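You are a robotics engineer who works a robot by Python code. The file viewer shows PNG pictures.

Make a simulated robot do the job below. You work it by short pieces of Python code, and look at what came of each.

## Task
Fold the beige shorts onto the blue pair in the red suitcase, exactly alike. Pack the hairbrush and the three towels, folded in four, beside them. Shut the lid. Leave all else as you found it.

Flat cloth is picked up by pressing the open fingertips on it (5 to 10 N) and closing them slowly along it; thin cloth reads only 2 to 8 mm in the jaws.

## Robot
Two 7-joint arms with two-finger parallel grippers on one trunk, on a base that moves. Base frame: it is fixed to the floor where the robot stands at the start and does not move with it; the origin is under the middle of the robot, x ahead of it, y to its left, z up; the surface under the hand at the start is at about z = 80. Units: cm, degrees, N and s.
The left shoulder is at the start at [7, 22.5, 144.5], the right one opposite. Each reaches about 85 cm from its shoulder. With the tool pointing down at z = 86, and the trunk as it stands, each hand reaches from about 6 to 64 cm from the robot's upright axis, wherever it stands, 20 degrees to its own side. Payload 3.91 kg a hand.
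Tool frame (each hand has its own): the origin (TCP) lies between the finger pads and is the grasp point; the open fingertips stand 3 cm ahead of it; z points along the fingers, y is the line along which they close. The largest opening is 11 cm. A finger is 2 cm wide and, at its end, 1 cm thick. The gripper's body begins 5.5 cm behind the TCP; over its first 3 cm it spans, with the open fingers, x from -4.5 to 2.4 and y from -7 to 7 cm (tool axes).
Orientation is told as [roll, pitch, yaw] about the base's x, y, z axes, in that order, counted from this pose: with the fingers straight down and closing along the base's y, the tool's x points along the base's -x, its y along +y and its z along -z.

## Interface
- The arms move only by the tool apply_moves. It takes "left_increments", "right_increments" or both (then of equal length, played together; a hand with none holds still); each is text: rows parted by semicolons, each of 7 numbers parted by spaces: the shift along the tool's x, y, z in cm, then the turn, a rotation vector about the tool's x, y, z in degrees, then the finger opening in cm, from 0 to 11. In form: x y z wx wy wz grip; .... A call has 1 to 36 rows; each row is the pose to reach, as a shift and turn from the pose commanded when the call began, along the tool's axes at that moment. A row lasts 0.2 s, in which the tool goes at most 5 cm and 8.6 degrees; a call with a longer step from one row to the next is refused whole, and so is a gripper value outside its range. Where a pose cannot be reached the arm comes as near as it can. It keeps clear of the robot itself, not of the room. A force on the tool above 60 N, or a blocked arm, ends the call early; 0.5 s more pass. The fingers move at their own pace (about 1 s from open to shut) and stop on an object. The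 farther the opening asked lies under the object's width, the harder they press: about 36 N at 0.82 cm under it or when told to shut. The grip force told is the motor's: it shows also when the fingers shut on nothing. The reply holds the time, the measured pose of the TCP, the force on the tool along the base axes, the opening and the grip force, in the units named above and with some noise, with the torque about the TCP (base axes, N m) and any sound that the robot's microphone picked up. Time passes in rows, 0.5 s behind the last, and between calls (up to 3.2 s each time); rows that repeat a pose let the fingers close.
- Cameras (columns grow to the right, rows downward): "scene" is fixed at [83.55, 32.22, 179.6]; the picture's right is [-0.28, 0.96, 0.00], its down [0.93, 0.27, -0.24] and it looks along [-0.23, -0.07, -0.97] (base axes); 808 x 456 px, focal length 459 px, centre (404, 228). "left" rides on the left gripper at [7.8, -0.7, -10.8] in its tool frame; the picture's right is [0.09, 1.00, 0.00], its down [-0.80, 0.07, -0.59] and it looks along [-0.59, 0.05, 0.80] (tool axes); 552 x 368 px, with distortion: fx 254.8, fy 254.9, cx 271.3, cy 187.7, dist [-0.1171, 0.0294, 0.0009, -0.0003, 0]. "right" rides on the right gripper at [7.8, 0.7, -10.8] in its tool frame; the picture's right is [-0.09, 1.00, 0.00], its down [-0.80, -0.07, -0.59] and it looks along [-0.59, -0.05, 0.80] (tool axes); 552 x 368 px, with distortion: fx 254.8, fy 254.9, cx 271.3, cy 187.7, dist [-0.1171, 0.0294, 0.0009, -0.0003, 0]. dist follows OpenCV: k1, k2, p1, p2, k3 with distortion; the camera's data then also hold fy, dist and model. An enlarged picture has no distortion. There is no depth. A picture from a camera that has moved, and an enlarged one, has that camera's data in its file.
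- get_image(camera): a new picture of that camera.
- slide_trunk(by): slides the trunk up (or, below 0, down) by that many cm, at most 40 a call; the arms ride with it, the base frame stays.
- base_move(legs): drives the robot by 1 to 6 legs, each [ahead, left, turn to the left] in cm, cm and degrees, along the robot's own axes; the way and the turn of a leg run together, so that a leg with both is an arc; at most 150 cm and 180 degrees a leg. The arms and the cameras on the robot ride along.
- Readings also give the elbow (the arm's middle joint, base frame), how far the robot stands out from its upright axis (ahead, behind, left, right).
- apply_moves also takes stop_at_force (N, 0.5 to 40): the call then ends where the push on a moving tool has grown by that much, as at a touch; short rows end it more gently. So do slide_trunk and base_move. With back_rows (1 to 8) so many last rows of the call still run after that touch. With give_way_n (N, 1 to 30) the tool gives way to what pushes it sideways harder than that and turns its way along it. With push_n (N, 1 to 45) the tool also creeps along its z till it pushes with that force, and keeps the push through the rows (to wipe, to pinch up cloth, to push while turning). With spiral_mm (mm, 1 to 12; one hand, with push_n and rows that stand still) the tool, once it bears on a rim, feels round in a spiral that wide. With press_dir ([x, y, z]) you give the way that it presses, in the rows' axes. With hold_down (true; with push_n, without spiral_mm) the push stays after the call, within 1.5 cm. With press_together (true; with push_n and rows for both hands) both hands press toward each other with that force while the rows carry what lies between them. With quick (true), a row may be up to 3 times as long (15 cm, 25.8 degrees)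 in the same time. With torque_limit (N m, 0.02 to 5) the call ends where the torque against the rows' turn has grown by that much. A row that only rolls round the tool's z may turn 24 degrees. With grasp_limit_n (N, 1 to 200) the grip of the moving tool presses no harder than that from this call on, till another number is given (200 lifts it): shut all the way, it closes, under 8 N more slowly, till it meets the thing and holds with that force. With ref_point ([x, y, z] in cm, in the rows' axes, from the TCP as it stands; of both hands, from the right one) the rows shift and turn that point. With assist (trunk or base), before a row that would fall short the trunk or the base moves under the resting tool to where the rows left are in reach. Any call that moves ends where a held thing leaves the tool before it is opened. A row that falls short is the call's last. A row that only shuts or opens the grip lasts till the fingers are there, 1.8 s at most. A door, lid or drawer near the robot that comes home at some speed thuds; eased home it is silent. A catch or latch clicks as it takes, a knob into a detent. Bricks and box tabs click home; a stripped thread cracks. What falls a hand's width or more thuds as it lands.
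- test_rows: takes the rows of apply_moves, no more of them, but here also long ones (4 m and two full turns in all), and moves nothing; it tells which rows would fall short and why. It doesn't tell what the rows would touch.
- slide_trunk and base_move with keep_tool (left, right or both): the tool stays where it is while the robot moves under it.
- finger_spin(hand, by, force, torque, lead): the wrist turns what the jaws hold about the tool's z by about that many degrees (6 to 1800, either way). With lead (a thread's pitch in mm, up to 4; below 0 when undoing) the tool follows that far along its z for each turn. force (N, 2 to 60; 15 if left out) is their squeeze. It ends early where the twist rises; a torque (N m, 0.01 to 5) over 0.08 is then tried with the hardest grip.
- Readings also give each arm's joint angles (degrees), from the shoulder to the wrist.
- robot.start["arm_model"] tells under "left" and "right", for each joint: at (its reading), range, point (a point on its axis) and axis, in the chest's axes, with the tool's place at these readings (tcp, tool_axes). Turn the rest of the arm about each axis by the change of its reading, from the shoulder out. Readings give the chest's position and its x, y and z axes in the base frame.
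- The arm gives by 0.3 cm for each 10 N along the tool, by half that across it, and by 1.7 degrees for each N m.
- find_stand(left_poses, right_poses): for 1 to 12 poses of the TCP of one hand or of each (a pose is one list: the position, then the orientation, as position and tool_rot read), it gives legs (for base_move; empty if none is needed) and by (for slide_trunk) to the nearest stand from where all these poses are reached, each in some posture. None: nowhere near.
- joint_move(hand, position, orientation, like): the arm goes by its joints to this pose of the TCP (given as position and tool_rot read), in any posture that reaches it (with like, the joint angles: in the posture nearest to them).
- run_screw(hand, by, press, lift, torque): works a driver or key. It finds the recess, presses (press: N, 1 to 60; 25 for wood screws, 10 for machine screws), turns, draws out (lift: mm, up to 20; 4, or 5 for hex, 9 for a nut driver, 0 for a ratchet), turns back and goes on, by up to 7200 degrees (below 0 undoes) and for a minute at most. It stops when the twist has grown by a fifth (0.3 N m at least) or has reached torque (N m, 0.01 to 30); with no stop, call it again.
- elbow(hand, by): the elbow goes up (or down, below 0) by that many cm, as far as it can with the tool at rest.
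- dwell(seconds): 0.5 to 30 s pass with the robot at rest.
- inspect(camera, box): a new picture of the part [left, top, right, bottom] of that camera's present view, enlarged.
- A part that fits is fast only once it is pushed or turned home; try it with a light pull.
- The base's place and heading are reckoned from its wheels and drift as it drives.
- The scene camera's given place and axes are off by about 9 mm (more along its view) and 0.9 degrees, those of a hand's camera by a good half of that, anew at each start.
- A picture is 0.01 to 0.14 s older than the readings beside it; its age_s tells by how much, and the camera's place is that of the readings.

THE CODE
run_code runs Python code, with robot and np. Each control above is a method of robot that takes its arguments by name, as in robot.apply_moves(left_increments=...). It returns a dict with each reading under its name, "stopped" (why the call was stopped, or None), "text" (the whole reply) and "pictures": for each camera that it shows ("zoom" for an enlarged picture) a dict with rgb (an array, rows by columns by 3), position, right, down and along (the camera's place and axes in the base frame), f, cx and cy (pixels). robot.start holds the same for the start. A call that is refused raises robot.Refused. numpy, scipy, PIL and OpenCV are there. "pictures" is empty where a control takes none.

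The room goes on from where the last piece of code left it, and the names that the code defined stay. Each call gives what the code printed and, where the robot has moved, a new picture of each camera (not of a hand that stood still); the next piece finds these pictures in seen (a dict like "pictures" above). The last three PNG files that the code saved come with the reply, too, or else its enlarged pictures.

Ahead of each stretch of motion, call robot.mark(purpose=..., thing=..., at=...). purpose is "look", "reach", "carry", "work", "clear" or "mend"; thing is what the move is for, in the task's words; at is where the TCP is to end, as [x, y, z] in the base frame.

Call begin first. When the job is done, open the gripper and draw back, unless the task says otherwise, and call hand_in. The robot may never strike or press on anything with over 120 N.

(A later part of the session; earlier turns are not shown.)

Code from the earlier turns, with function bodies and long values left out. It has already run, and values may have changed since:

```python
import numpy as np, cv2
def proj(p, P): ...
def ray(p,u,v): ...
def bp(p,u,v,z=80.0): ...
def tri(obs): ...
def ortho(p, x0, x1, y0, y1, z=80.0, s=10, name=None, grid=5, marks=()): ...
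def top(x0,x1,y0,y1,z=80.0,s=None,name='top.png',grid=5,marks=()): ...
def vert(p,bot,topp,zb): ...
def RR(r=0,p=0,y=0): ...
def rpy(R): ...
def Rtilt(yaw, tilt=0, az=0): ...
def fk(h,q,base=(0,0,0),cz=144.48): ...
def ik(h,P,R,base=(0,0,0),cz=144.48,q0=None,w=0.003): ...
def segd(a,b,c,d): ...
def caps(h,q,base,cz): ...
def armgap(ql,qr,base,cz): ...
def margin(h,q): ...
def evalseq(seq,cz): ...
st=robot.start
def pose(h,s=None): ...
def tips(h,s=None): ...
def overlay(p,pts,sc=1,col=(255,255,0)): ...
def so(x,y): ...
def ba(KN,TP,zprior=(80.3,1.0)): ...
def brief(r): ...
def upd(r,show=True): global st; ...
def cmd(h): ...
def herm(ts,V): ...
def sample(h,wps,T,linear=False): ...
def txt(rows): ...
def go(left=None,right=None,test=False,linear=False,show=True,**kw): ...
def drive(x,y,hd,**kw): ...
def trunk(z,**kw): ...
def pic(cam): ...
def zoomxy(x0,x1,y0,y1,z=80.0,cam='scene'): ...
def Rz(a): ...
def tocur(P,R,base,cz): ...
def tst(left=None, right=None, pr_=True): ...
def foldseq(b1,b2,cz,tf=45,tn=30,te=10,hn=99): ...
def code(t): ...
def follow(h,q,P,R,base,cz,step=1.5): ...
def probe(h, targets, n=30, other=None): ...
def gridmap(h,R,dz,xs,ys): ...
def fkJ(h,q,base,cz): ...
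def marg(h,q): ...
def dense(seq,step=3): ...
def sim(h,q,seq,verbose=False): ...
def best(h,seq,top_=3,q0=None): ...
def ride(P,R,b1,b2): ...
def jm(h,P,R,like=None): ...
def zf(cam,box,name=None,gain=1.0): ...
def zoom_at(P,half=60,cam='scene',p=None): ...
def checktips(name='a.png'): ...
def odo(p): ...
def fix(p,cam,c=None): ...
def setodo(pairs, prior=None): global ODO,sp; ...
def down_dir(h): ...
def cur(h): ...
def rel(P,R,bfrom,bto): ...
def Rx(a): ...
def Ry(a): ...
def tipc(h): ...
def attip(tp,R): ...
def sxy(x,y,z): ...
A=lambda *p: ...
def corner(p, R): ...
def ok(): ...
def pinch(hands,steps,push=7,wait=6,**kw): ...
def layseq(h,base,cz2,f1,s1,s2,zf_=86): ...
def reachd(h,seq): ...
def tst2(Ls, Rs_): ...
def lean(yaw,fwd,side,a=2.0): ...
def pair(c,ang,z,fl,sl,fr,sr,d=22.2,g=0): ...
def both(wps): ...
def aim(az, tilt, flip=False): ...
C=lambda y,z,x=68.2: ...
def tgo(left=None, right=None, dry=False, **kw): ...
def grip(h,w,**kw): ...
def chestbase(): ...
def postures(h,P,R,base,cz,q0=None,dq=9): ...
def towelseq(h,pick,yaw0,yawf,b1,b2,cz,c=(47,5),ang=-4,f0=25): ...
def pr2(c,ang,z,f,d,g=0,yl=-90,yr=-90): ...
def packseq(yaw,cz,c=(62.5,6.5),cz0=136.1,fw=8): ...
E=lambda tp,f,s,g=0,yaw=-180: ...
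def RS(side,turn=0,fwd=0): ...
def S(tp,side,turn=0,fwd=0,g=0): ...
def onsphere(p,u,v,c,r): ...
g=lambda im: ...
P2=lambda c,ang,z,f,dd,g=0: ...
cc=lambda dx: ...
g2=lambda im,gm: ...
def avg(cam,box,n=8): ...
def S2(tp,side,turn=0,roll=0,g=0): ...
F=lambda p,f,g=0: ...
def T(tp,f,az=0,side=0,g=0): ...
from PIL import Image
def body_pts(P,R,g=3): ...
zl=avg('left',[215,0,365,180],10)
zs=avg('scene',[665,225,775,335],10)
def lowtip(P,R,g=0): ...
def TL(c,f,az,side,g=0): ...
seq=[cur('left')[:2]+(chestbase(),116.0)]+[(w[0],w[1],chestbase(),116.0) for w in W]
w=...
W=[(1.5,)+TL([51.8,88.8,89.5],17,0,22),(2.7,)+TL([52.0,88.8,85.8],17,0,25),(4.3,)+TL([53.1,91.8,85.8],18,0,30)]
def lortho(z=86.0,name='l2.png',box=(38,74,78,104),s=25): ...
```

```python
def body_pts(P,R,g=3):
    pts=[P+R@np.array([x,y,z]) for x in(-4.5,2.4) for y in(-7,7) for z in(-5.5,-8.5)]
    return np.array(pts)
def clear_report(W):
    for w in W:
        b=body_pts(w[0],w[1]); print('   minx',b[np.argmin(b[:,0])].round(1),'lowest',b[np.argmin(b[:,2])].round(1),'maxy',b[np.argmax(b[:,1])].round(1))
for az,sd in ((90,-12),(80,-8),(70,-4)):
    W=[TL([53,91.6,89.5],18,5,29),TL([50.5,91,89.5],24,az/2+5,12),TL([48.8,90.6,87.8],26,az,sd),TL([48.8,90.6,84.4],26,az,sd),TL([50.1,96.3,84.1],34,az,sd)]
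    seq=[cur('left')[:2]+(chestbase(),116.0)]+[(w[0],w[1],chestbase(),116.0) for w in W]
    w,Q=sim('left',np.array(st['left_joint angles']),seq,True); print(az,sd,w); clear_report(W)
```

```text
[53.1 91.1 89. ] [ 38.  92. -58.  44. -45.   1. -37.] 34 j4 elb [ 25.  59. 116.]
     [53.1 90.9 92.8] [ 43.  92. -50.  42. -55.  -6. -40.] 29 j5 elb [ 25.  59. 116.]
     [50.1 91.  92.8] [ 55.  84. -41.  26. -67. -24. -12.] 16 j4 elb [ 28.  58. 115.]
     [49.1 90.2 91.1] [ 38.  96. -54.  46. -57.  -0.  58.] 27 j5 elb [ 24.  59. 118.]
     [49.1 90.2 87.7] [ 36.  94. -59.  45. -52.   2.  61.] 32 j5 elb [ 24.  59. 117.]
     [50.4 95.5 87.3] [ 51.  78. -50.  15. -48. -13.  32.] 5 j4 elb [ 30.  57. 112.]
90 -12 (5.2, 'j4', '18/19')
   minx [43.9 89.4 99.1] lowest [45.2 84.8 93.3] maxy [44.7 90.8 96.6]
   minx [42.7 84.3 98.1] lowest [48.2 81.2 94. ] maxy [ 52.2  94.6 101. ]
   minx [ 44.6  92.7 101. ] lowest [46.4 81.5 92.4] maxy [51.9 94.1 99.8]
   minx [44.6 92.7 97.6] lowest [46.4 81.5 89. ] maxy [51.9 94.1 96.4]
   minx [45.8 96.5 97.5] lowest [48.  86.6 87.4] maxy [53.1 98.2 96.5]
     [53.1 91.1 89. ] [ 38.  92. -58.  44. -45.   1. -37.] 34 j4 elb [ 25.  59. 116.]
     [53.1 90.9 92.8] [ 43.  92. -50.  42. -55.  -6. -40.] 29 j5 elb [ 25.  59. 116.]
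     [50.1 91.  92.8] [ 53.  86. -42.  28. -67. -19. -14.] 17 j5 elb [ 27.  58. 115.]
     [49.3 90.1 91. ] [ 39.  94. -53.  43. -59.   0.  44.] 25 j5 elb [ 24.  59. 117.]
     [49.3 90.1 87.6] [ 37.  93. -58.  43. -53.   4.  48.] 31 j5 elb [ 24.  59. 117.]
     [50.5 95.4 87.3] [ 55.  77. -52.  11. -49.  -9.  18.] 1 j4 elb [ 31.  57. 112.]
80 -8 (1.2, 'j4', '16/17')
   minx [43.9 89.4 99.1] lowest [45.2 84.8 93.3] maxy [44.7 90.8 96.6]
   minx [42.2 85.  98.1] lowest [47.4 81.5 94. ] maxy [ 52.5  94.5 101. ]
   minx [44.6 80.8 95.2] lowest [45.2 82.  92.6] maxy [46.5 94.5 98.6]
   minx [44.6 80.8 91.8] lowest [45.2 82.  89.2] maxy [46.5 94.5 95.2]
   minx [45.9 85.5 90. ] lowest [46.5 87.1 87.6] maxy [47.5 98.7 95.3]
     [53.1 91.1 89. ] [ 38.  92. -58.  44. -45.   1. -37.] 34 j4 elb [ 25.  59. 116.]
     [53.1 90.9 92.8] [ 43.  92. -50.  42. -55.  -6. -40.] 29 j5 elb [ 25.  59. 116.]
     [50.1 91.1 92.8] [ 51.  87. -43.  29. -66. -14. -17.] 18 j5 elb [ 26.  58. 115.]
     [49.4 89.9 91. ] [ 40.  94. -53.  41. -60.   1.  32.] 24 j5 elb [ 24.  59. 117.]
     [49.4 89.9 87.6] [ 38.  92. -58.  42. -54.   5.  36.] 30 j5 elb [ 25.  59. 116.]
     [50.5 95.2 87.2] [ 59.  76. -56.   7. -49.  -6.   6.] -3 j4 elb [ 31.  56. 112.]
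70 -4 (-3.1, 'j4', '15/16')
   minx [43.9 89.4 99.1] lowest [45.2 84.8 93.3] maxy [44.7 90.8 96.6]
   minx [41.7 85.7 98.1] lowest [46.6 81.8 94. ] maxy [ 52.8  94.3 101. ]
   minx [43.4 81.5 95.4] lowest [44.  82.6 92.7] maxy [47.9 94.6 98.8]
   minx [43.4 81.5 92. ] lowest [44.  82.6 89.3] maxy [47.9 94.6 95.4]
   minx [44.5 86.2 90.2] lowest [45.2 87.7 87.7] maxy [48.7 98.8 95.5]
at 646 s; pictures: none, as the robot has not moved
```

```python
W=[TL([53,91.6,89.3],18,5,29),TL([50.5,90.6,89.6],25,50,10),TL([48.8,90.6,87.8],23,90,-15),TL([48.8,90.6,84.4],23,90,-15),TL([49.5,93.6,84.3],30,90,-17),TL([50.1,96.3,84.1],37,90,-19)]
seq=[cur('left')[:2]+(chestbase(),116.0)]+[(w[0],w[1],chestbase(),116.0) for w in W]
w,Q=sim('left',np.array(st['left_joint angles']),seq,True); print(w); clear_report(W)
assert w[0]>10
robot.mark(purpose='work',thing='grey towel',at=[round(float(v),1) for v in W[-1][0]])
tgo([(t,)+w for t,w in zip((0.8,2.2,3.6,4.8,6.4),W[:5])]); ok()
l=lortho(86.0)
p=top(38,78,76,106,z=86,name='top.png',grid=2)
```

```text
[53.1 91.1 89. ] [ 38.  92. -58.  44. -45.   1. -37.] 34 j4 elb [ 25.  59. 116.]
     [53.1 90.9 92.6] [ 43.  92. -51.  42. -55.  -6. -40.] 29 j5 elb [ 25.  59. 116.]
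     [49.9 90.6 92.9] [ 50.  88. -44.  32. -67. -16.  -4.] 17 j5 elb [ 26.  58. 116.]
     [49.  90.3 91.1] [ 42.  96. -59.  44. -56.   5.  57.] 28 j5 elb [ 23.  59. 118.]
     [49.  90.3 87.7] [ 41.  94. -64.  44. -50.   8.  61.] 34 j5 elb [ 24.  59. 117.]
     [49.6 93.  87.6] [ 40.  93. -67.  42. -43.   4.  64.] 32 j4 elb [ 24.  59. 116.]
     [50.1 95.3 87.3] [ 39.  91. -68.  40. -35.  -0.  66.] 30 j4 elb [ 25.  59. 115.]
(17.1, 'j5', '8/19')
   minx [43.9 89.4 98.9] lowest [45.2 84.8 93.1] maxy [44.7 90.8 96.4]
   minx [42.4 84.  98. ] lowest [48.  80.9 94.1] maxy [ 51.8  94.3 101.1]
   minx [ 43.9  93.5 100.7] lowest [46.  81.8 92.7] maxy [51.3 94.6 99.8]
   minx [43.9 93.5 97.3] lowest [46.  81.8 89.3] maxy [51.3 94.6 96.4]
   minx [44.1 94.8 97.2] lowest [46.9 84.2 88.1] maxy [51.4 96.3 96.8]
   minx [44.2 95.8 96.9] lowest [47.7 86.4 86.6] maxy [51.5 97.6 96.9]
t=652.8 stopped=None base=[9.12, 11.62, -9.2] chest z=115.9
  L p=[49.92, 92.6, 87.63] rot=[29.7, -16.8, -0.3] F=[0.6, -4.9, 0.2] grip=0.00 (28 N) q=[53, 92, -82, 44, -42, 5, 66] elb=[25.0, 62.3, 115.3]
  R p=[49.09, -24.07, 90.84] rot=[-11.0, 4.7, 104.6] F=[1.0, -1.1, -3.9] grip=3.46 (0 N) q=[112, 62, -112, 119, -77, -4, 32] elb=[23.2, -39.3, 120.8]
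  >> left joints allow a turn about the tool's z of: [320.0, -110.0] | stops so far: 4
at 653 s; pictures: scene, left, l2.png, top.png
```

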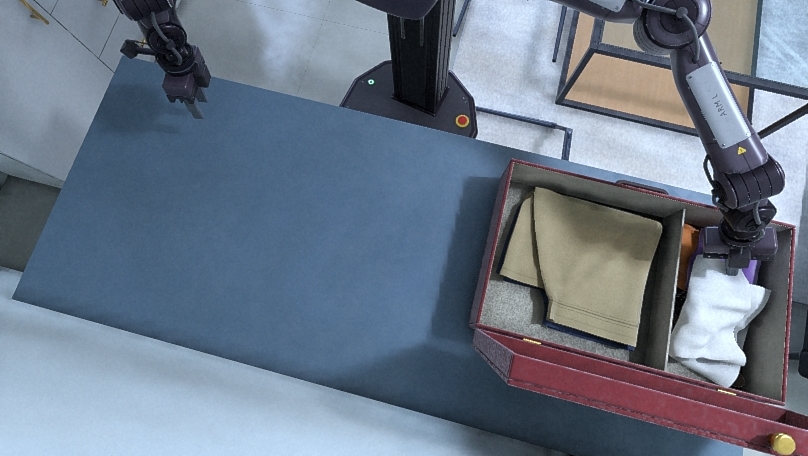

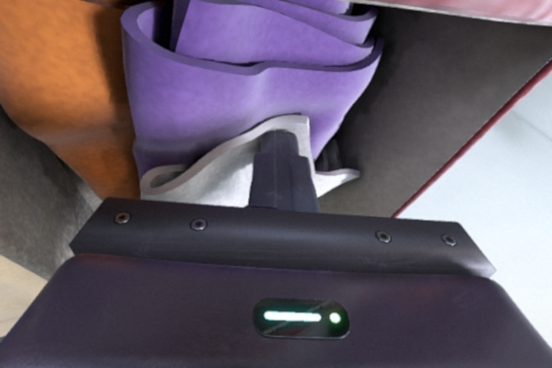

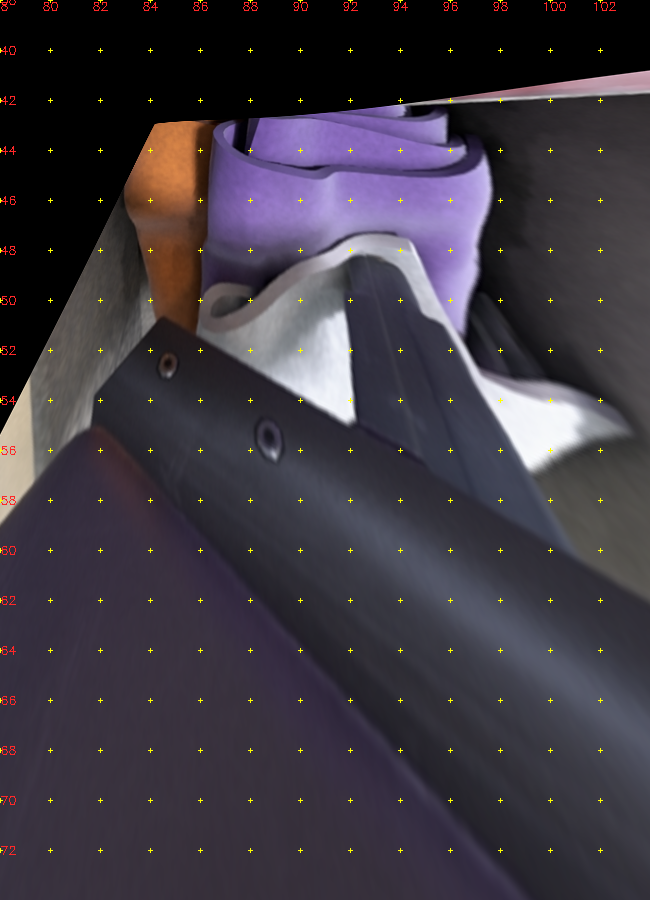

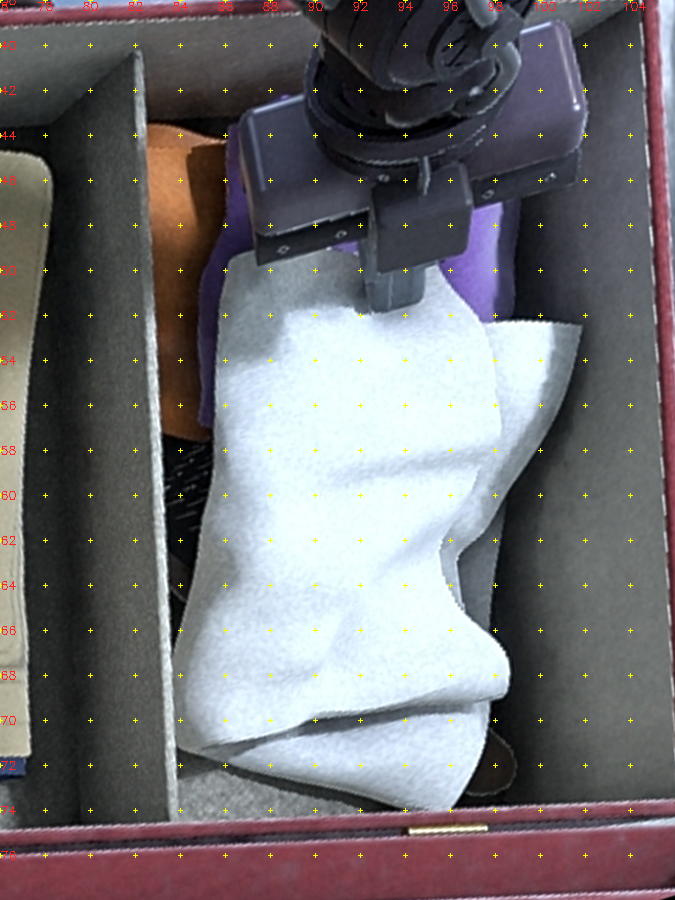

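```python
robot.mark(purpose='mend',thing='purple towel',at=[49,90,90.5])
W=[(1.6,)+TL([48.8,90.5,84.4],23,90,-15),(2.6,)+TL([48.6,90.4,87.6],23,90,-15)]
tgo(W); ok()
l=lortho(86.0)
p=top(38,78,76,106,z=86,name='top.png',grid=2)
```

```text
t=656.5 stopped=None base=[9.12, 11.62, -9.2] chest z=115.9
  L p=[48.89, 89.98, 90.92] rot=[23.1, -15.2, -0.3] F=[1.4, -0.7, -3.3] grip=0.00 (28 N) q=[54, 97, -74, 49, -53, 6, 61] elb=[23.0, 62.5, 117.1]
  R p=[49.08, -24.04, 90.86] rot=[-11.0, 4.7, 104.6] F=[0.9, -1.2, -3.9] grip=3.46 (0 N) q=[112, 62, -112, 119, -77, -4, 32] elb=[23.1, -39.3, 120.7]
  >> left joints allow a turn about the tool's z of: [330.0, -110.0] | stops so far: 4
at 656 s; pictures: scene, left, l2.png, top.png
```

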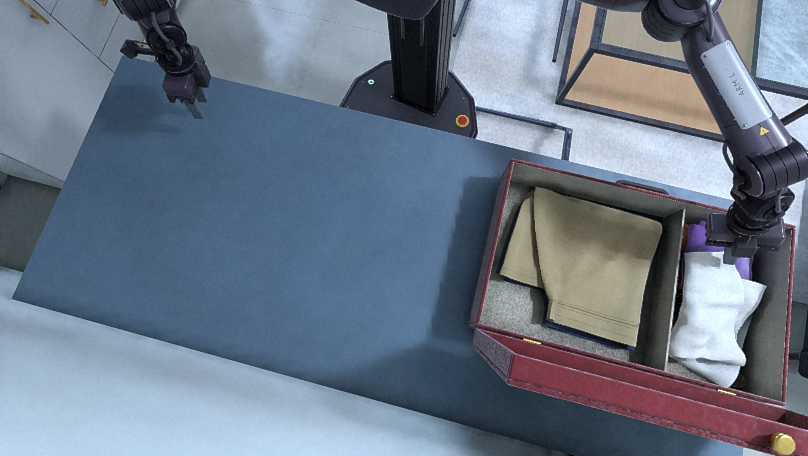

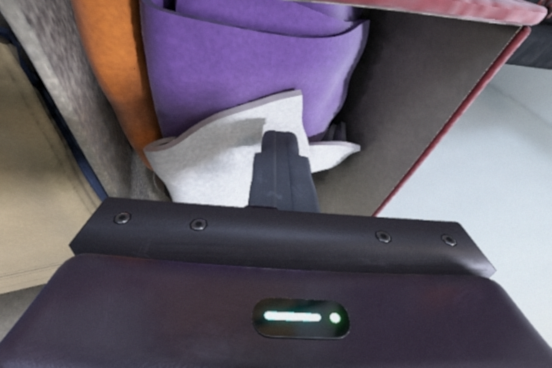

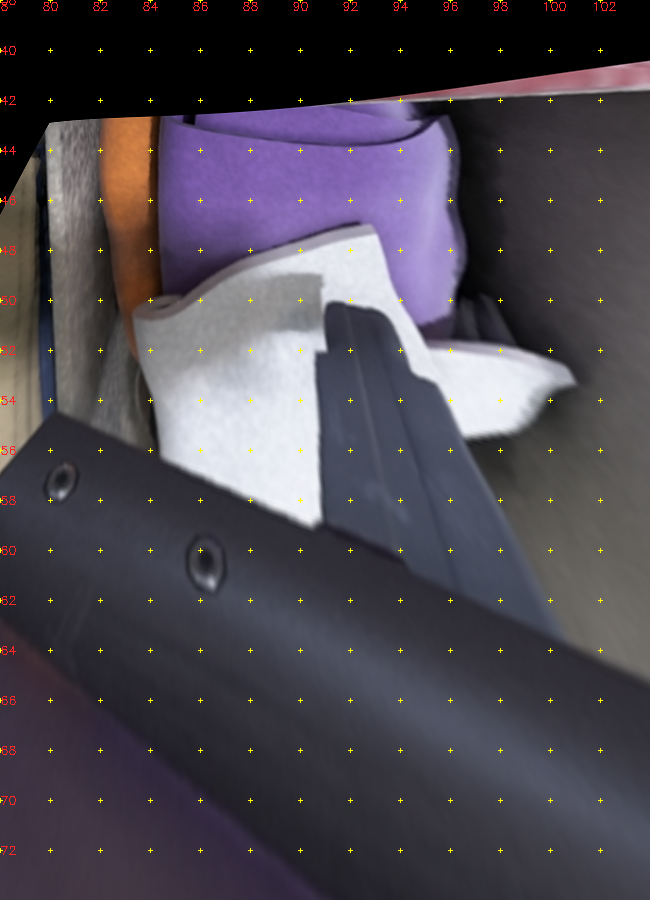

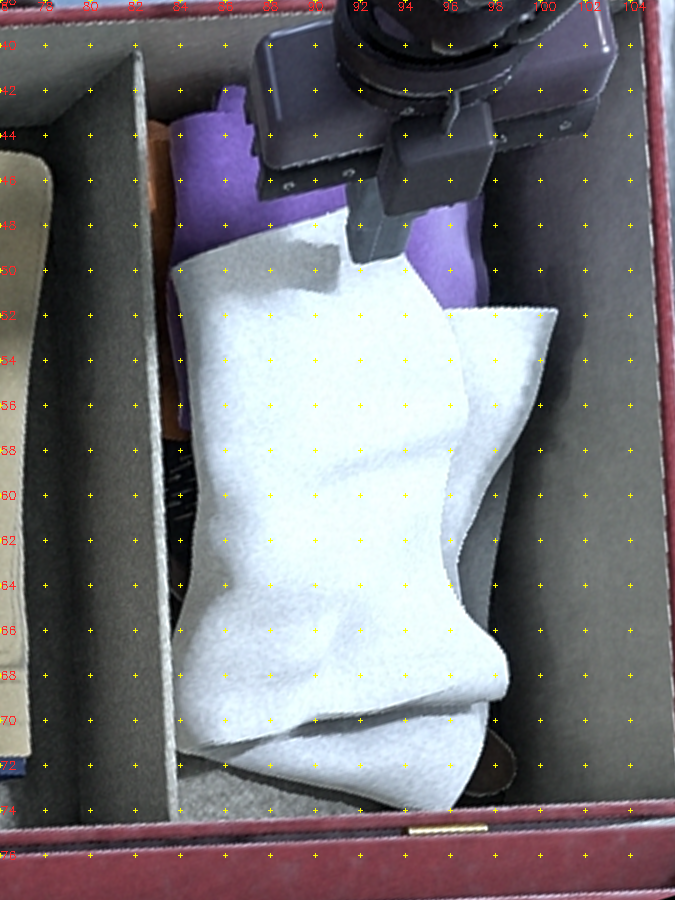

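```python
zl=avg('left',[135,60,375,200],10); im=cv2.resize(g2(zl['rgb'],0.8),None,fx=2.2,fy=2.2,interpolation=cv2.INTER_CUBIC); Image.fromarray(im).save('l.png')
print(zl['position'],zl['along'])
```

```text
[39.27617633 84.78435293 98.35606555] [ 0.76442037  0.35244118 -0.53985804]
at 656 s; pictures: l.png
```

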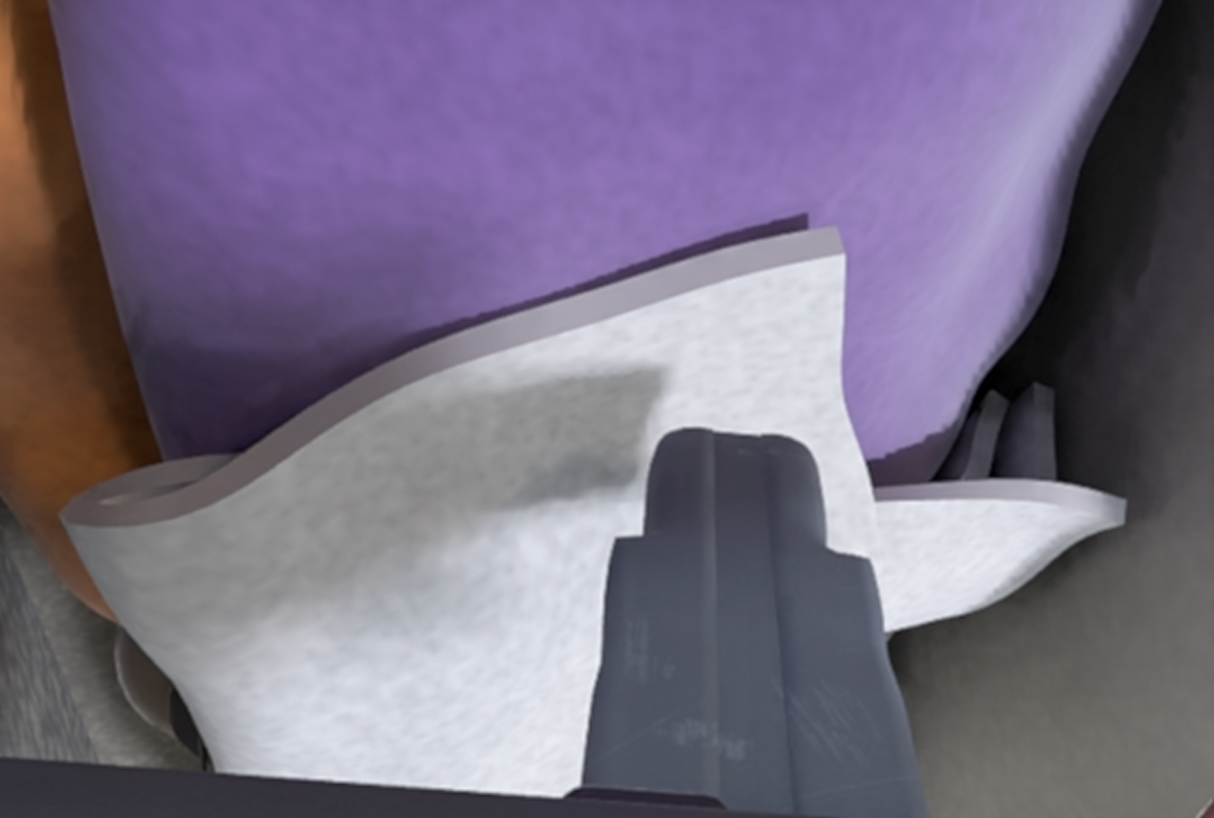

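```python
zA=zl
W=[T([49.6,91,90.3],15,48,8,1.5),T([49.0,91.6,89.3],2,8,23,3.6)]
seq=[cur('left')[:2]+(chestbase(),116.0)]+[(w[0],w[1],chestbase(),116.0) for w in W]
w,Q=sim('left',np.array(st['left_joint angles']),seq+[T([49.0,91.6,85.3],2,8,23)[:2]+(chestbase(),116.0)],True); print(w); clear_report(W+[T([49.0,91.6,85.3],2,8,23)])
```

```text
[48.8 90.1 90.9] [ 55.  96. -69.  45. -57.   3.  56.] 27 j5 elb [ 23.  59. 117.]
     [49.4 90.2 93.2] [ 81.  77. -24.   2. -58. -56. -47.] -8 j4 elb [ 31.  57. 117.]
     [49.1 90.4 92.1] [ 69.  77. -33.  12. -65. -47. -69.] 2 j4 elb [ 31.  57. 115.]
     [49.1 90.4 88.1] [ 64.  75. -33.   8. -61. -41. -70.] -2 j4 elb [ 32.  56. 114.]
(-8.0, 'j4', '5/14')
   minx [42.3 84.5 99.8] lowest [47.6 80.8 96. ] maxy [ 51.9  95.  100.6]
   minx [41.9 89.6 97.8] lowest [42.8 83.3 95.1] maxy [55.8 91.3 98.3]
   minx [41.9 89.6 93.8] lowest [42.8 83.3 91.1] maxy [55.8 91.3 94.3]
at 656 s; pictures: none, as the robot has not moved
```

```python
def wallclear(P,R):
    g=np.array([[x,y,z] for x in np.linspace(-4.5,2.4,5) for y in np.linspace(-7,7,9) for z in np.linspace(-5.5,-9,4)])
    b=P+g@R.T
    d1=np.hypot(np.maximum(b[:,0]-40.9,0),np.maximum(b[:,2]-91.2,0))   # near wall
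    d2=np.hypot(np.maximum(np.abs(b[:,1]-81.2)-0.5,0),np.maximum(b[:,2]-87.9,0))  # divider
    d3=np.hypot(np.maximum(100.7-b[:,1],0),np.maximum(b[:,2]-91.2,0))
    return round(d1.min(),1),round(d2.min(),1),round(d3.min(),1),round(b[:,2].min(),1)
q0=np.array(st['left_joint angles'])
for az in (0,15,30):
  for f in (0,6):
    for sd in (27,32,37):
        W=[T([49.6,91,90.3],20,az/2+45,sd/2-3,1.5),T([49.0,91.6,89.3],f,az,sd,3.6),T([49.0,91.6,85.3],f,az,sd,3.6)]
        seq=[cur('left')[:2]+(chestbase(),116.0)]+[(w[0],w[1],chestbase(),116.0) for w in W]
        w,Q=sim('left',q0,seq); print(az,f,sd,w,Q[-1].round(0),wallclear(*W[-1][:2]))
```

```text
0 0 27 (11.2, 'j4', '9/16') [ 60.  81. -61.  25. -65. -19. -52.] (np.float64(1.1), np.float64(3.6), np.float64(11.2), np.float64(90.8))
0 0 32 (12.4, 'j5', '7/16') [ 54.  87. -65.  39. -62. -18. -40.] (np.float64(1.1), np.float64(2.7), np.float64(11.9), np.float64(90.1))
0 0 37 (12.7, 'j5', '7/16') [ 50.  90. -67.  48. -58. -20. -33.] (np.float64(1.1), np.float64(1.9), np.float64(12.5), np.float64(89.4))
0 6 27 (12.2, 'j5', '7/16') [ 52.  90. -66.  40. -59.  -6. -41.] (np.float64(0.1), np.float64(3.3), np.float64(10.7), np.float64(90.1))
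0 6 32 (12.4, 'j5', '7/16') [ 49.  94. -70.  50. -54.  -9. -33.] (np.float64(0.1), np.float64(2.5), np.float64(11.3), np.float64(89.5))
0 6 37 (12.7, 'j5', '7/16') [ 47.  96. -72.  57. -49. -14. -28.] (np.float64(0.0), np.float64(1.8), np.float64(12.0), np.float64(88.8))
15 0 27 (-8.0, 'j4', '13/14') [ 73.  70. -45.   2. -57. -44. -64.] (np.float64(2.8), np.float64(3.0), np.float64(9.4), np.float64(90.8))
15 0 32 (6.5, 'j4', '13/14') [ 67.  74. -61.  17. -64. -33. -43.] (np.float64(2.8), np.float64(2.2), np.float64(10.0), np.float64(90.1))
15 0 37 (12.4, 'j5', '6/14') [ 61.  78. -64.  28. -65. -33. -33.] (np.float64(2.8), np.float64(1.5), np.float64(10.6), np.float64(89.4))
15 6 27 (9.0, 'j4', '7/14') [ 61.  81. -61.  25. -65. -21. -38.] (np.float64(1.7), np.float64(2.3), np.float64(10.1), np.float64(90.1))
15 6 32 (11.0, 'j4', '6/14') [ 56.  85. -65.  36. -63. -21. -29.] (np.float64(1.7), np.float64(1.6), np.float64(10.7), np.float64(89.5))
15 6 37 (12.4, 'j5', '6/14') [ 54.  87. -67.  43. -61. -25. -24.] (np.float64(1.7), np.float64(0.9), np.float64(11.4), np.float64(88.8))
30 0 27 (-8.0, 'j4', '6/12') [ 66.  68. -15.   2. -31. -67. -80.] (np.float64(4.0), np.float64(2.9), np.float64(7.6), np.float64(90.8))
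30 0 32 (-8.0, 'j4', '7/12') [ 68.  67. -28.   2. -40. -63. -68.] (np.float64(4.2), np.float64(2.2), np.float64(8.2), np.float64(90.1))
30 0 37 (-8.0, 'j4', '9/13') [ 69.  65. -40.   2. -45. -59. -57.] (np.float64(4.3), np.float64(1.5), np.float64(8.7), np.float64(89.4))
30 6 27 (-8.0, 'j4', '10/12') [ 72.  70. -43.   2. -56. -46. -52.] (np.float64(2.9), np.float64(2.2), np.float64(8.5), np.float64(90.1))
30 6 32 (-1.0, 'j4', '11/12') [ 70.  71. -58.   9. -62. -39. -37.] (np.float64(3.0), np.float64(1.6), np.float64(9.1), np.float64(89.5))
30 6 37 (4.0, 'j4', '5/12') [ 66.  73. -62.  18. -64. -39. -28.] (np.float64(3.2), np.float64(0.9), np.float64(9.6), np.float64(88.8))
at 656 s; pictures: none, as the robot has not moved
```

```python
robot.mark(purpose='reach',thing='grey towel',at=[49,90,88])
W=[(1.5,)+T([49.6,91,90.3],20,46,13,1.8),(3.0,)+T([49.2,91.8,88.8],1,2,31,3.4)]
tgo(W); ok()
zB=avg('left',[140,20,400,200],10); Image.fromarray(cv2.resize(zB['rgb'],None,fx=2,fy=2,interpolation=cv2.INTER_CUBIC)).save('l.png')
print(zB['position'])
```

```text
t=660.5 stopped=None base=[9.12, 11.62, -9.2] chest z=115.9
  L p=[49.28, 90.02, 91.23] rot=[1.1, 31.0, -88.3] F=[1.4, -0.2, -1.3] grip=3.38 (0 N) q=[42, 88, -48, 40, -66, -19, -41] elb=[27.0, 61.8, 114.5]
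  R p=[49.11, -24.04, 90.85] rot=[-11.0, 4.7, 104.6] F=[1.6, -0.9, -2.5] grip=3.46 (0 N) q=[112, 62, -112, 119, -77, -4, 32] elb=[23.1, -39.3, 120.7]
  >> left joints allow a turn about the tool's z of: [140.0, -200.0] | stops so far: 4
[ 48.10266594  90.58504393 104.36800833]
at 661 s; pictures: scene, left, l.png
```

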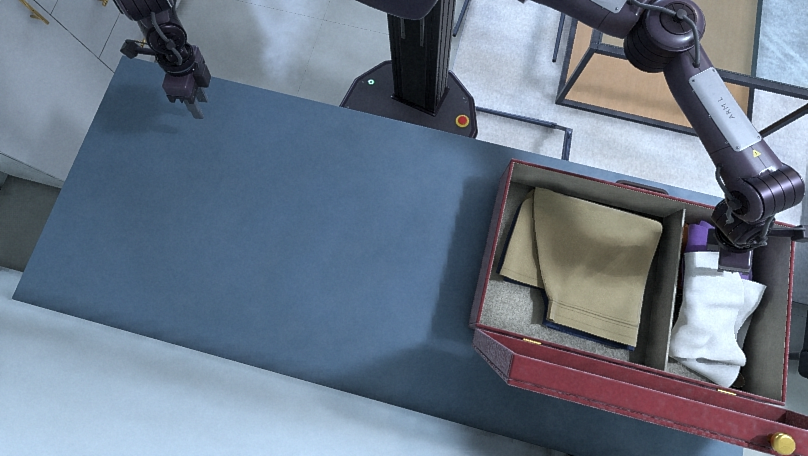

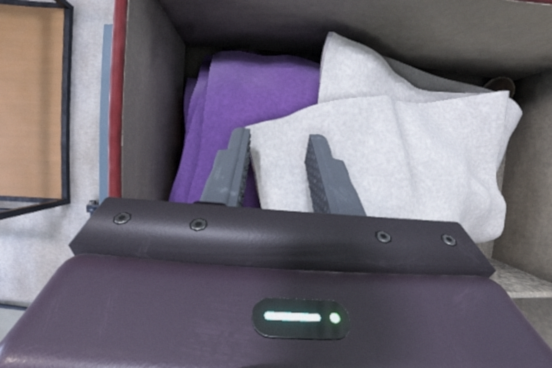

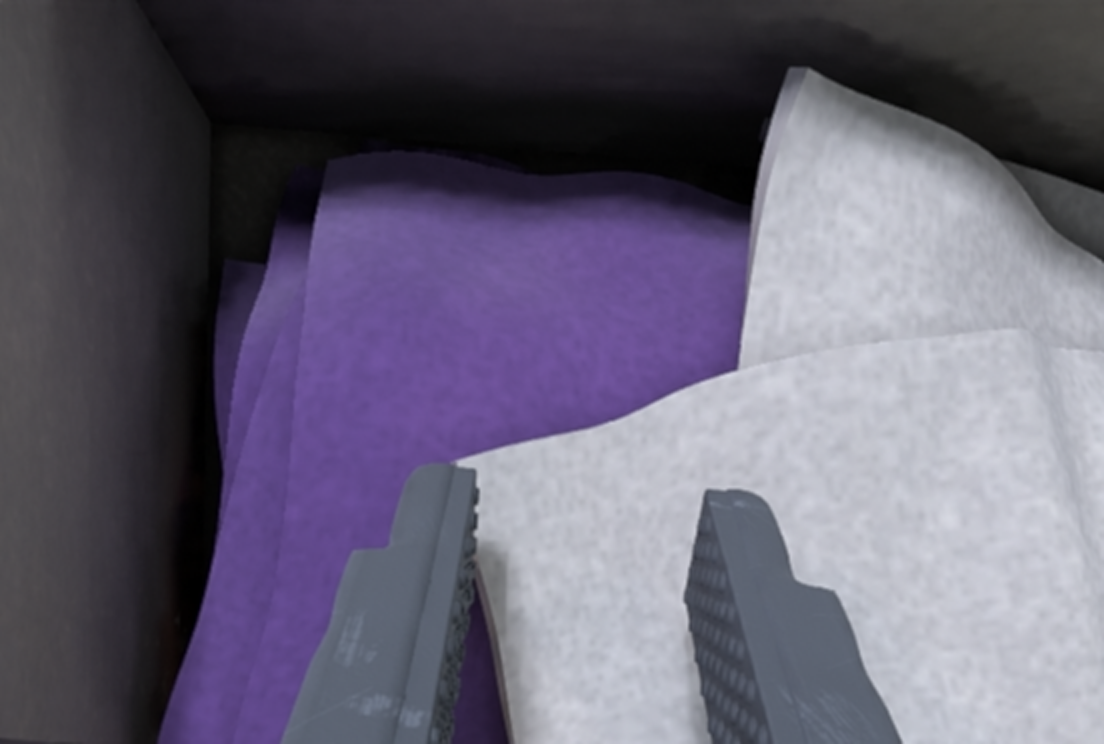

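```python
X,e=tri([(zA,846/2.2,254/2.2),(zB,452/2,461/2)]); print('corner',X.round(2),np.round(e,2))
X,e=tri([(zA,1126/2.2,527/2.2),(zB,808/2,68/2)]); print('layer2 corner',X.round(2),np.round(e,2))
def sweep(pa,pb,x,y,r=1.0,zs=np.arange(83,88,0.05)):
    sc=[]
    for z in zs:
        ims=[]
        for p in (pa,pb):
            im=ortho(p,x-r,x+r,y-r,y+r,z,20).astype(np.float32).mean(2)
            im=cv2.GaussianBlur(im,(0,0),1.0)-cv2.GaussianBlur(im,(0,0),5); ims.append(im/(im.std()+1e-6))
        m=cv2.matchTemplate(ims[0],ims[1][3:-3,3:-3].copy(),cv2.TM_CCOEFF_NORMED)
        sc.append(m[3,:].max())
    sc=np.array(sc); i=sc.argmax(); return round(zs[i],2),round(float(sc[i]),2)
for x,y in ((45.5,92.5),(46,94.5),(47.5,95),(45,90.5),(48.8,92),(50,92),(51,90.5),(49.5,89)):
    print((x,y),sweep(zA,zB,x,y,0.9))
ortho(zB,42,58,84,103,85.8,45,'l2.png',1,())
```

```text
corner [47.   92.86 86.52] [0.08 0.08]
layer2 corner [ 52.44 100.1   86.87] [0.07 0.07]
(45.5, 92.5) (np.float64(85.85), 0.68)
(46, 94.5) (np.float64(85.55), 0.55)
(47.5, 95) (np.float64(85.3), 0.44)
(45, 90.5) (np.float64(84.95), 0.44)
(48.8, 92) (np.float64(85.5), 0.57)
(50, 92) (np.float64(84.25), 0.33)
(51, 90.5) (np.float64(86.6), 0.29)
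(49.5, 89) (np.float64(85.45), 0.49)
at 661 s; pictures: l2.png
```

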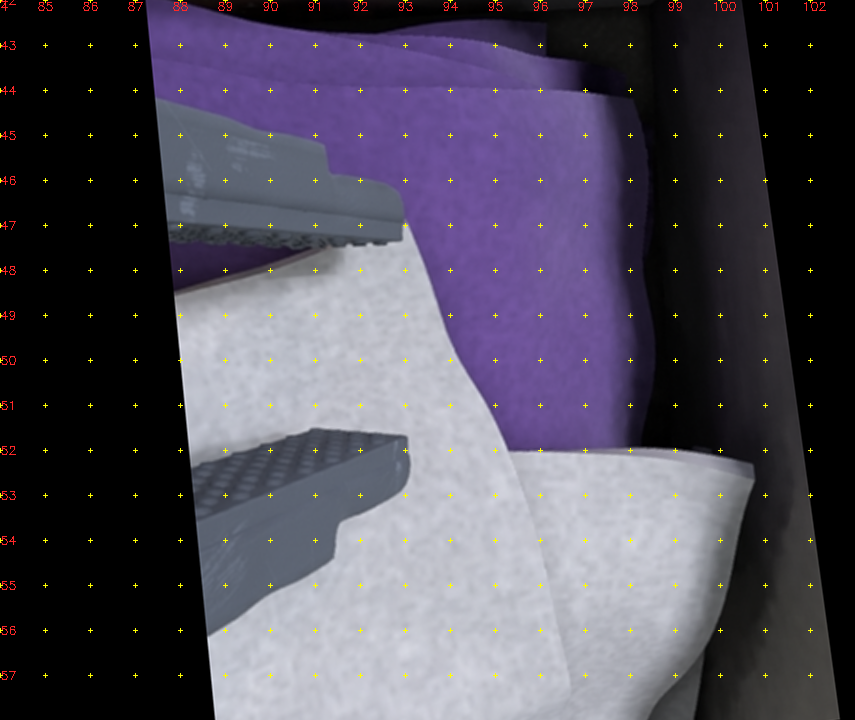

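```python
c=np.array([48.65,91.4,0]); o=(6,12,33)
P,R,_=T([48.65,91.4,86],*o); dz=85.2-lowtip(P,R,3.6)[2]; c[2]=86+dz; print(c)
W=[(0.8,)+T(c+[0,0,1.8],5,10,32.5,3.6),(1.8,)+T(c,*o,3.6),(2.0,)+T(c,*o,3.6),(2.8,)+T(c,*o,2.0),(3.8,)+T(c+[0.1,0,0.5],*o,0.0),(4.4,)+T(c+[0.1,0,0.5],*o,0.0)]
print([wallclear(w[1],w[2]) for w in W])
assert min(min(wallclear(w[1],w[2])[:3]) for w in W)>0.7
tgo(W); ok()
z=avg('left',[140,20,400,220],6); Image.fromarray(cv2.resize(z['rgb'],None,fx=2,fy=2,interpolation=cv2.INTER_CUBIC)).save('l.png')
```

```text
[48.65       91.4        85.99010088]
[(np.float64(1.7), np.float64(4.1), np.float64(12.3), np.float64(92.0)), (np.float64(1.3), np.float64(2.1), np.float64(11.6), np.float64(90.0)), (np.float64(1.3), np.float64(2.1), np.float64(11.6), np.float64(90.0)), (np.float64(1.3), np.float64(2.1), np.float64(11.6), np.float64(90.0)), (np.float64(1.6), np.float64(2.6), np.float64(11.8), np.float64(90.5)), (np.float64(1.6), np.float64(2.6), np.float64(11.8), np.float64(90.5))]
t=667.0 stopped=None base=[9.12, 11.62, -9.2] chest z=115.9
  L p=[48.99, 89.52, 89.0] rot=[5.8, 32.8, -78.6] F=[1.9, -0.9, -2.1] grip=0.25 (36 N) q=[38, 89, -53, 46, -62, -17, -25] elb=[26.4, 62.0, 114.7]
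  R p=[49.1, -24.05, 90.85] rot=[-11.0, 4.7, 104.6] F=[1.6, -0.7, -2.2] grip=3.46 (0 N) q=[112, 62, -112, 119, -77, -4, 32] elb=[23.1, -39.3, 120.7]
  >> left joints allow a turn about the tool's z of: [160.0, -190.0] | stops so far: 4
at 667 s; pictures: scene, left, l.png
```

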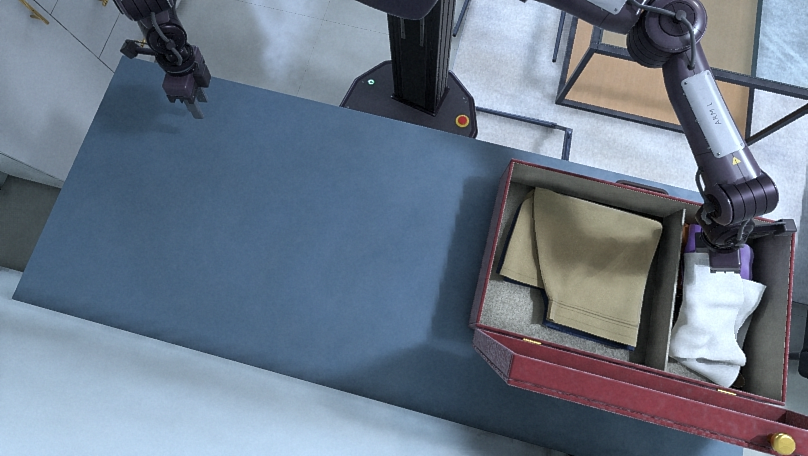

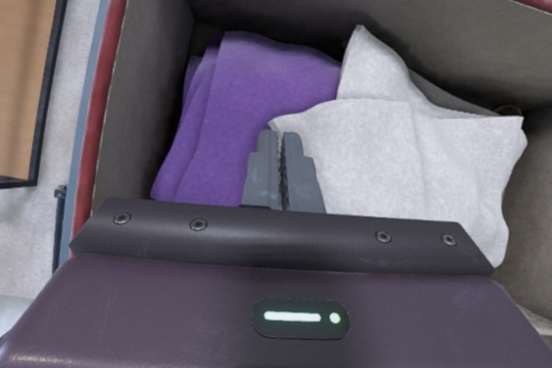

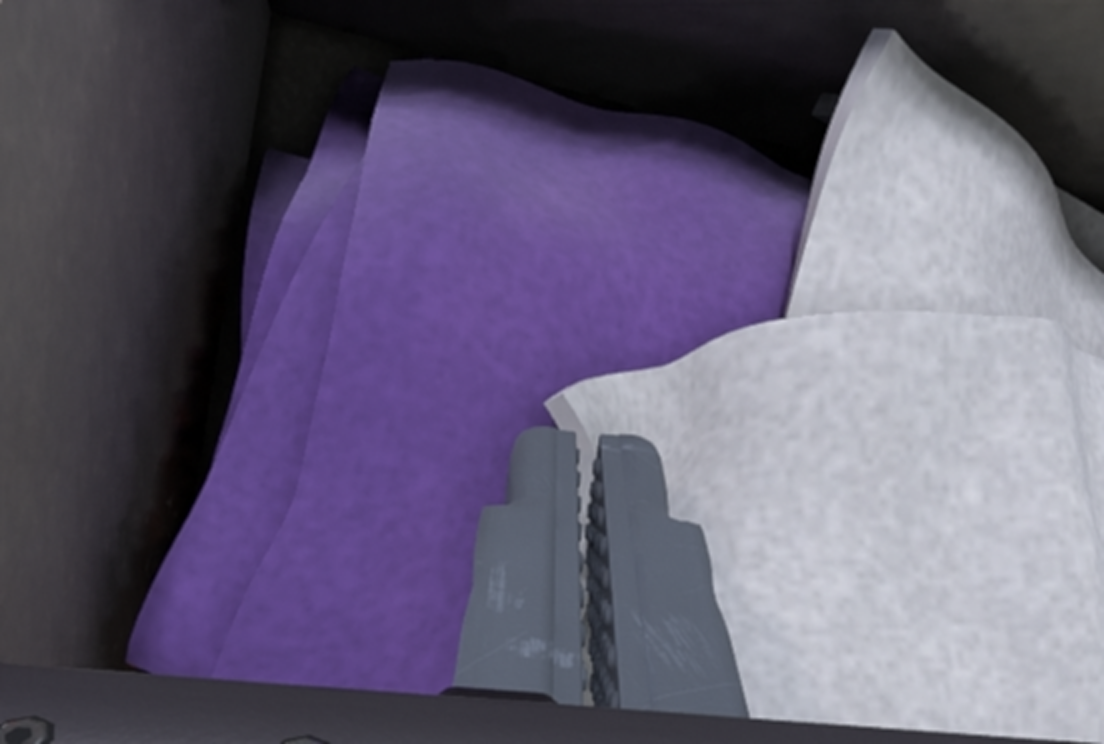

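```python
W=[T([49.0,91.9,88.0],7,11,33),T([50.4,95.0,88.6],10,3,35),T([52.0,97.7,88.4],14,-5,38)]
seq=[cur('left')[:2]+(chestbase(),116.0)]+[(w[0],w[1],chestbase(),116.0) for w in W]
w,Q=sim('left',np.array(st['left_joint angles']),seq,True); print(w,[wallclear(*x[:2]) for x in W])
assert w[0]>10
robot.mark(purpose='work',thing='grey towel',at=[round(float(v),1) for v in W[-1][0]])
tgo([(t,)+x for t,x in zip((0.8,2.2,3.8),W)]); ok()
z=avg('left',[120,0,420,220],6); Image.fromarray(cv2.resize(z['rgb'],None,fx=2,fy=2,interpolation=cv2.INTER_CUBIC)).save('l.png')
p=top(38,78,76,106,z=86,name='top.png',grid=2)
```

```text
[48.8 89.7 89. ] [ 41.  89. -51.  44. -63. -21. -28.] 21 j5 elb [ 26.  58. 115.]
     [49.  90.2 90.5] [ 42.  90. -50.  44. -63. -20. -30.] 21 j5 elb [ 25.  59. 116.]
     [50.  93.3 91. ] [ 40.  91. -52.  39. -53. -12. -42.] 29 j4 elb [ 25.  59. 116.]
     [51.1 96.  90.7] [ 38.  89. -54.  33. -42.  -1. -51.] 23 j4 elb [ 26.  59. 115.]
(21.3, 'j5', '0/6') [(np.float64(1.9), np.float64(4.1), np.float64(12.2), np.float64(91.9)), (np.float64(1.7), np.float64(6.5), np.float64(9.5), np.float64(91.9)), (np.float64(1.4), np.float64(8.2), np.float64(5.8), np.float64(90.8))]
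t=671.9 stopped=None base=[9.12, 11.62, -9.2] chest z=115.9
  L p=[51.35, 95.72, 90.64] rot=[14.1, 38.0, -94.7] F=[0.5, 0.0, -2.4] grip=0.25 (36 N) q=[34, 90, -58, 37, -40, 2, -44] elb=[26.0, 62.0, 114.7]
  R p=[49.12, -24.04, 90.84] rot=[-11.0, 4.7, 104.6] F=[2.2, -0.3, -3.0] grip=3.46 (0 N) q=[112, 62, -112, 119, -77, -4, 32] elb=[23.1, -39.3, 120.7]
  >> left joints allow a turn about the tool's z of: [220.0, -220.0] | stops so far: 4
at 672 s; pictures: scene, left, l.png, top.png
```

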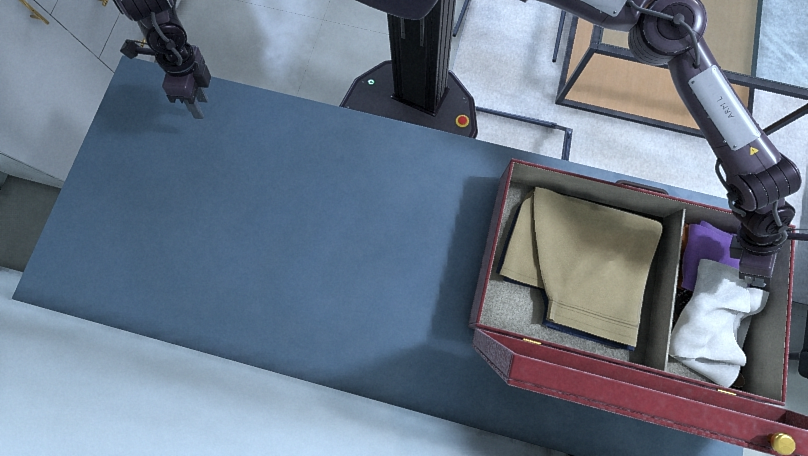

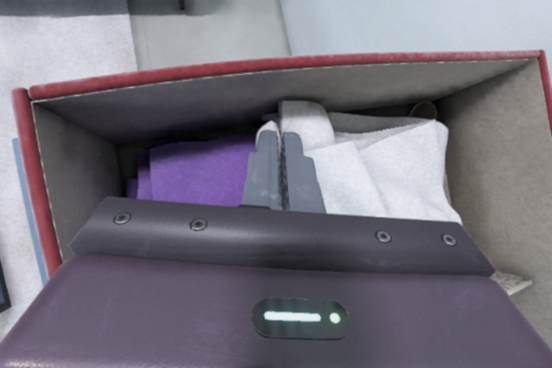

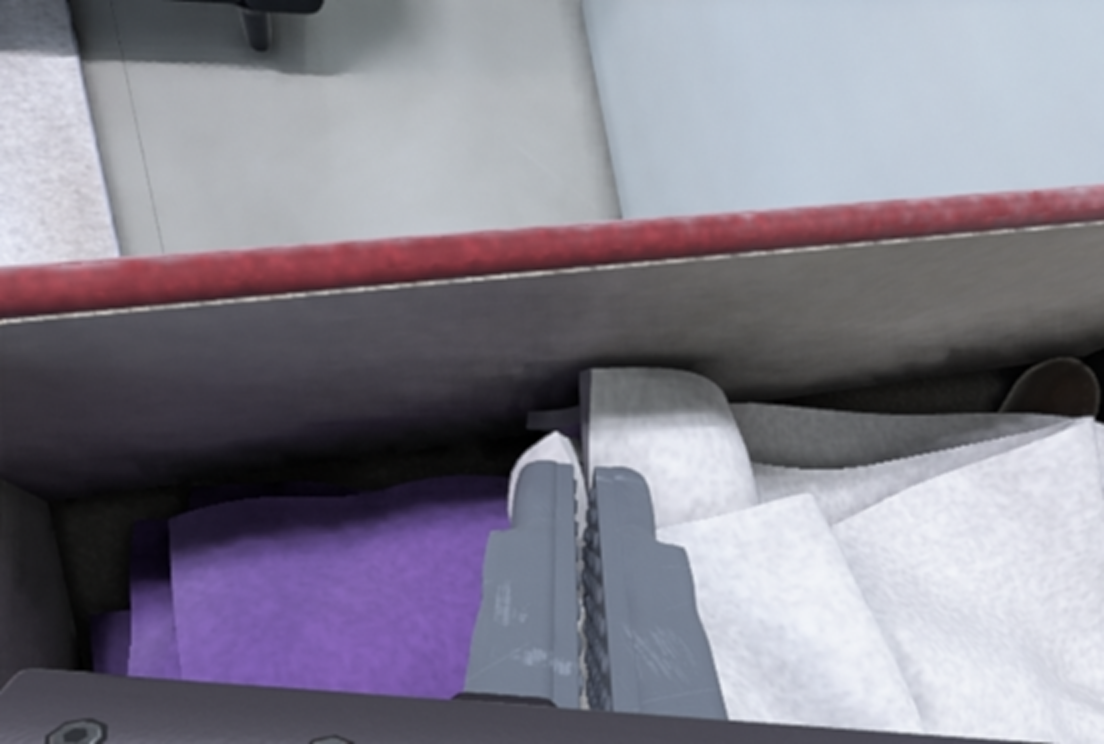

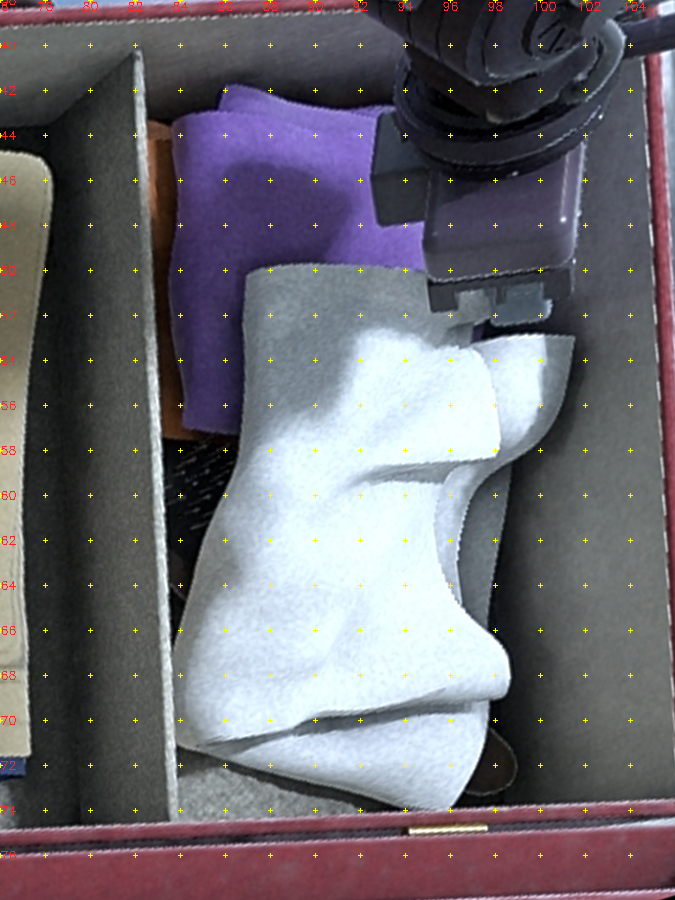

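```python
W=[T([50.3,97.3,88.9],7,-6,37),T([47.8,96.8,88.7],3,-7,37)]
W2=[T([44.3,95.8,88.3],0,-8,36)]
seq=[cur('left')[:2]+(chestbase(),116.0)]+[(w[0],w[1],chestbase(),116.0) for w in W+W2]
w,Q=sim('left',np.array(st['left_joint angles']),seq,True); print(w,[wallclear(*x[:2]) for x in W+W2])
assert w[0]>5
robot.mark(purpose='work',thing='grey towel',at=[round(float(v),1) for v in W2[-1][0]])
tgo([(t,)+x for t,x in zip((1.0,2.2),W)]); ok()
z=avg('left',[120,40,470,240],6); Image.fromarray(cv2.resize(z['rgb'],None,fx=2,fy=2,interpolation=cv2.INTER_CUBIC)).save('l.png')
p=top(38,78,76,106,z=86,name='top.png',grid=2)
```

```text
[51.1 96.  90.7] [ 38.  89. -54.  33. -42.  -1. -51.] 23 j4 elb [ 26.  59. 115.]
     [49.7 95.6 91.3] [ 43.  88. -50.  31. -50. -10. -58.] 21 j4 elb [ 26.  58. 115.]
     [47.4 95.  91.1] [ 36.  93. -54.  39. -51.  -8. -48.] 29 j4 elb [ 25.  59. 117.]
     [44.1 94.1 90.7] [ 32. 100. -63.  50. -48.  -2. -37.] 36 j5 elb [ 22.  59. 120.]
(20.7, 'j4', '1/5') [(np.float64(1.2), np.float64(8.2), np.float64(7.4), np.float64(92.2)), (np.float64(1.3), np.float64(7.5), np.float64(8.1), np.float64(92.5)), (np.float64(1.3), np.float64(6.5), np.float64(8.8), np.float64(92.5))]
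t=675.1 stopped=None base=[9.12, 11.62, -9.2] chest z=115.8
  L p=[47.67, 94.8, 91.04] rot=[3.6, 36.9, -96.8] F=[3.0, -0.7, -1.6] grip=0.25 (36 N) q=[37, 93, -61, 42, -48, -4, -43] elb=[25.0, 62.3, 116.0]
  R p=[49.09, -24.04, 90.85] rot=[-11.0, 4.7, 104.6] F=[2.0, -0.2, -3.1] grip=3.46 (0 N) q=[112, 62, -112, 119, -77, -3, 32] elb=[23.1, -39.3, 120.7]
  >> left joints allow a turn about the tool's z of: [220.0, -220.0] | stops so far: 4
at 675 s; pictures: scene, left, l.png, top.png
```

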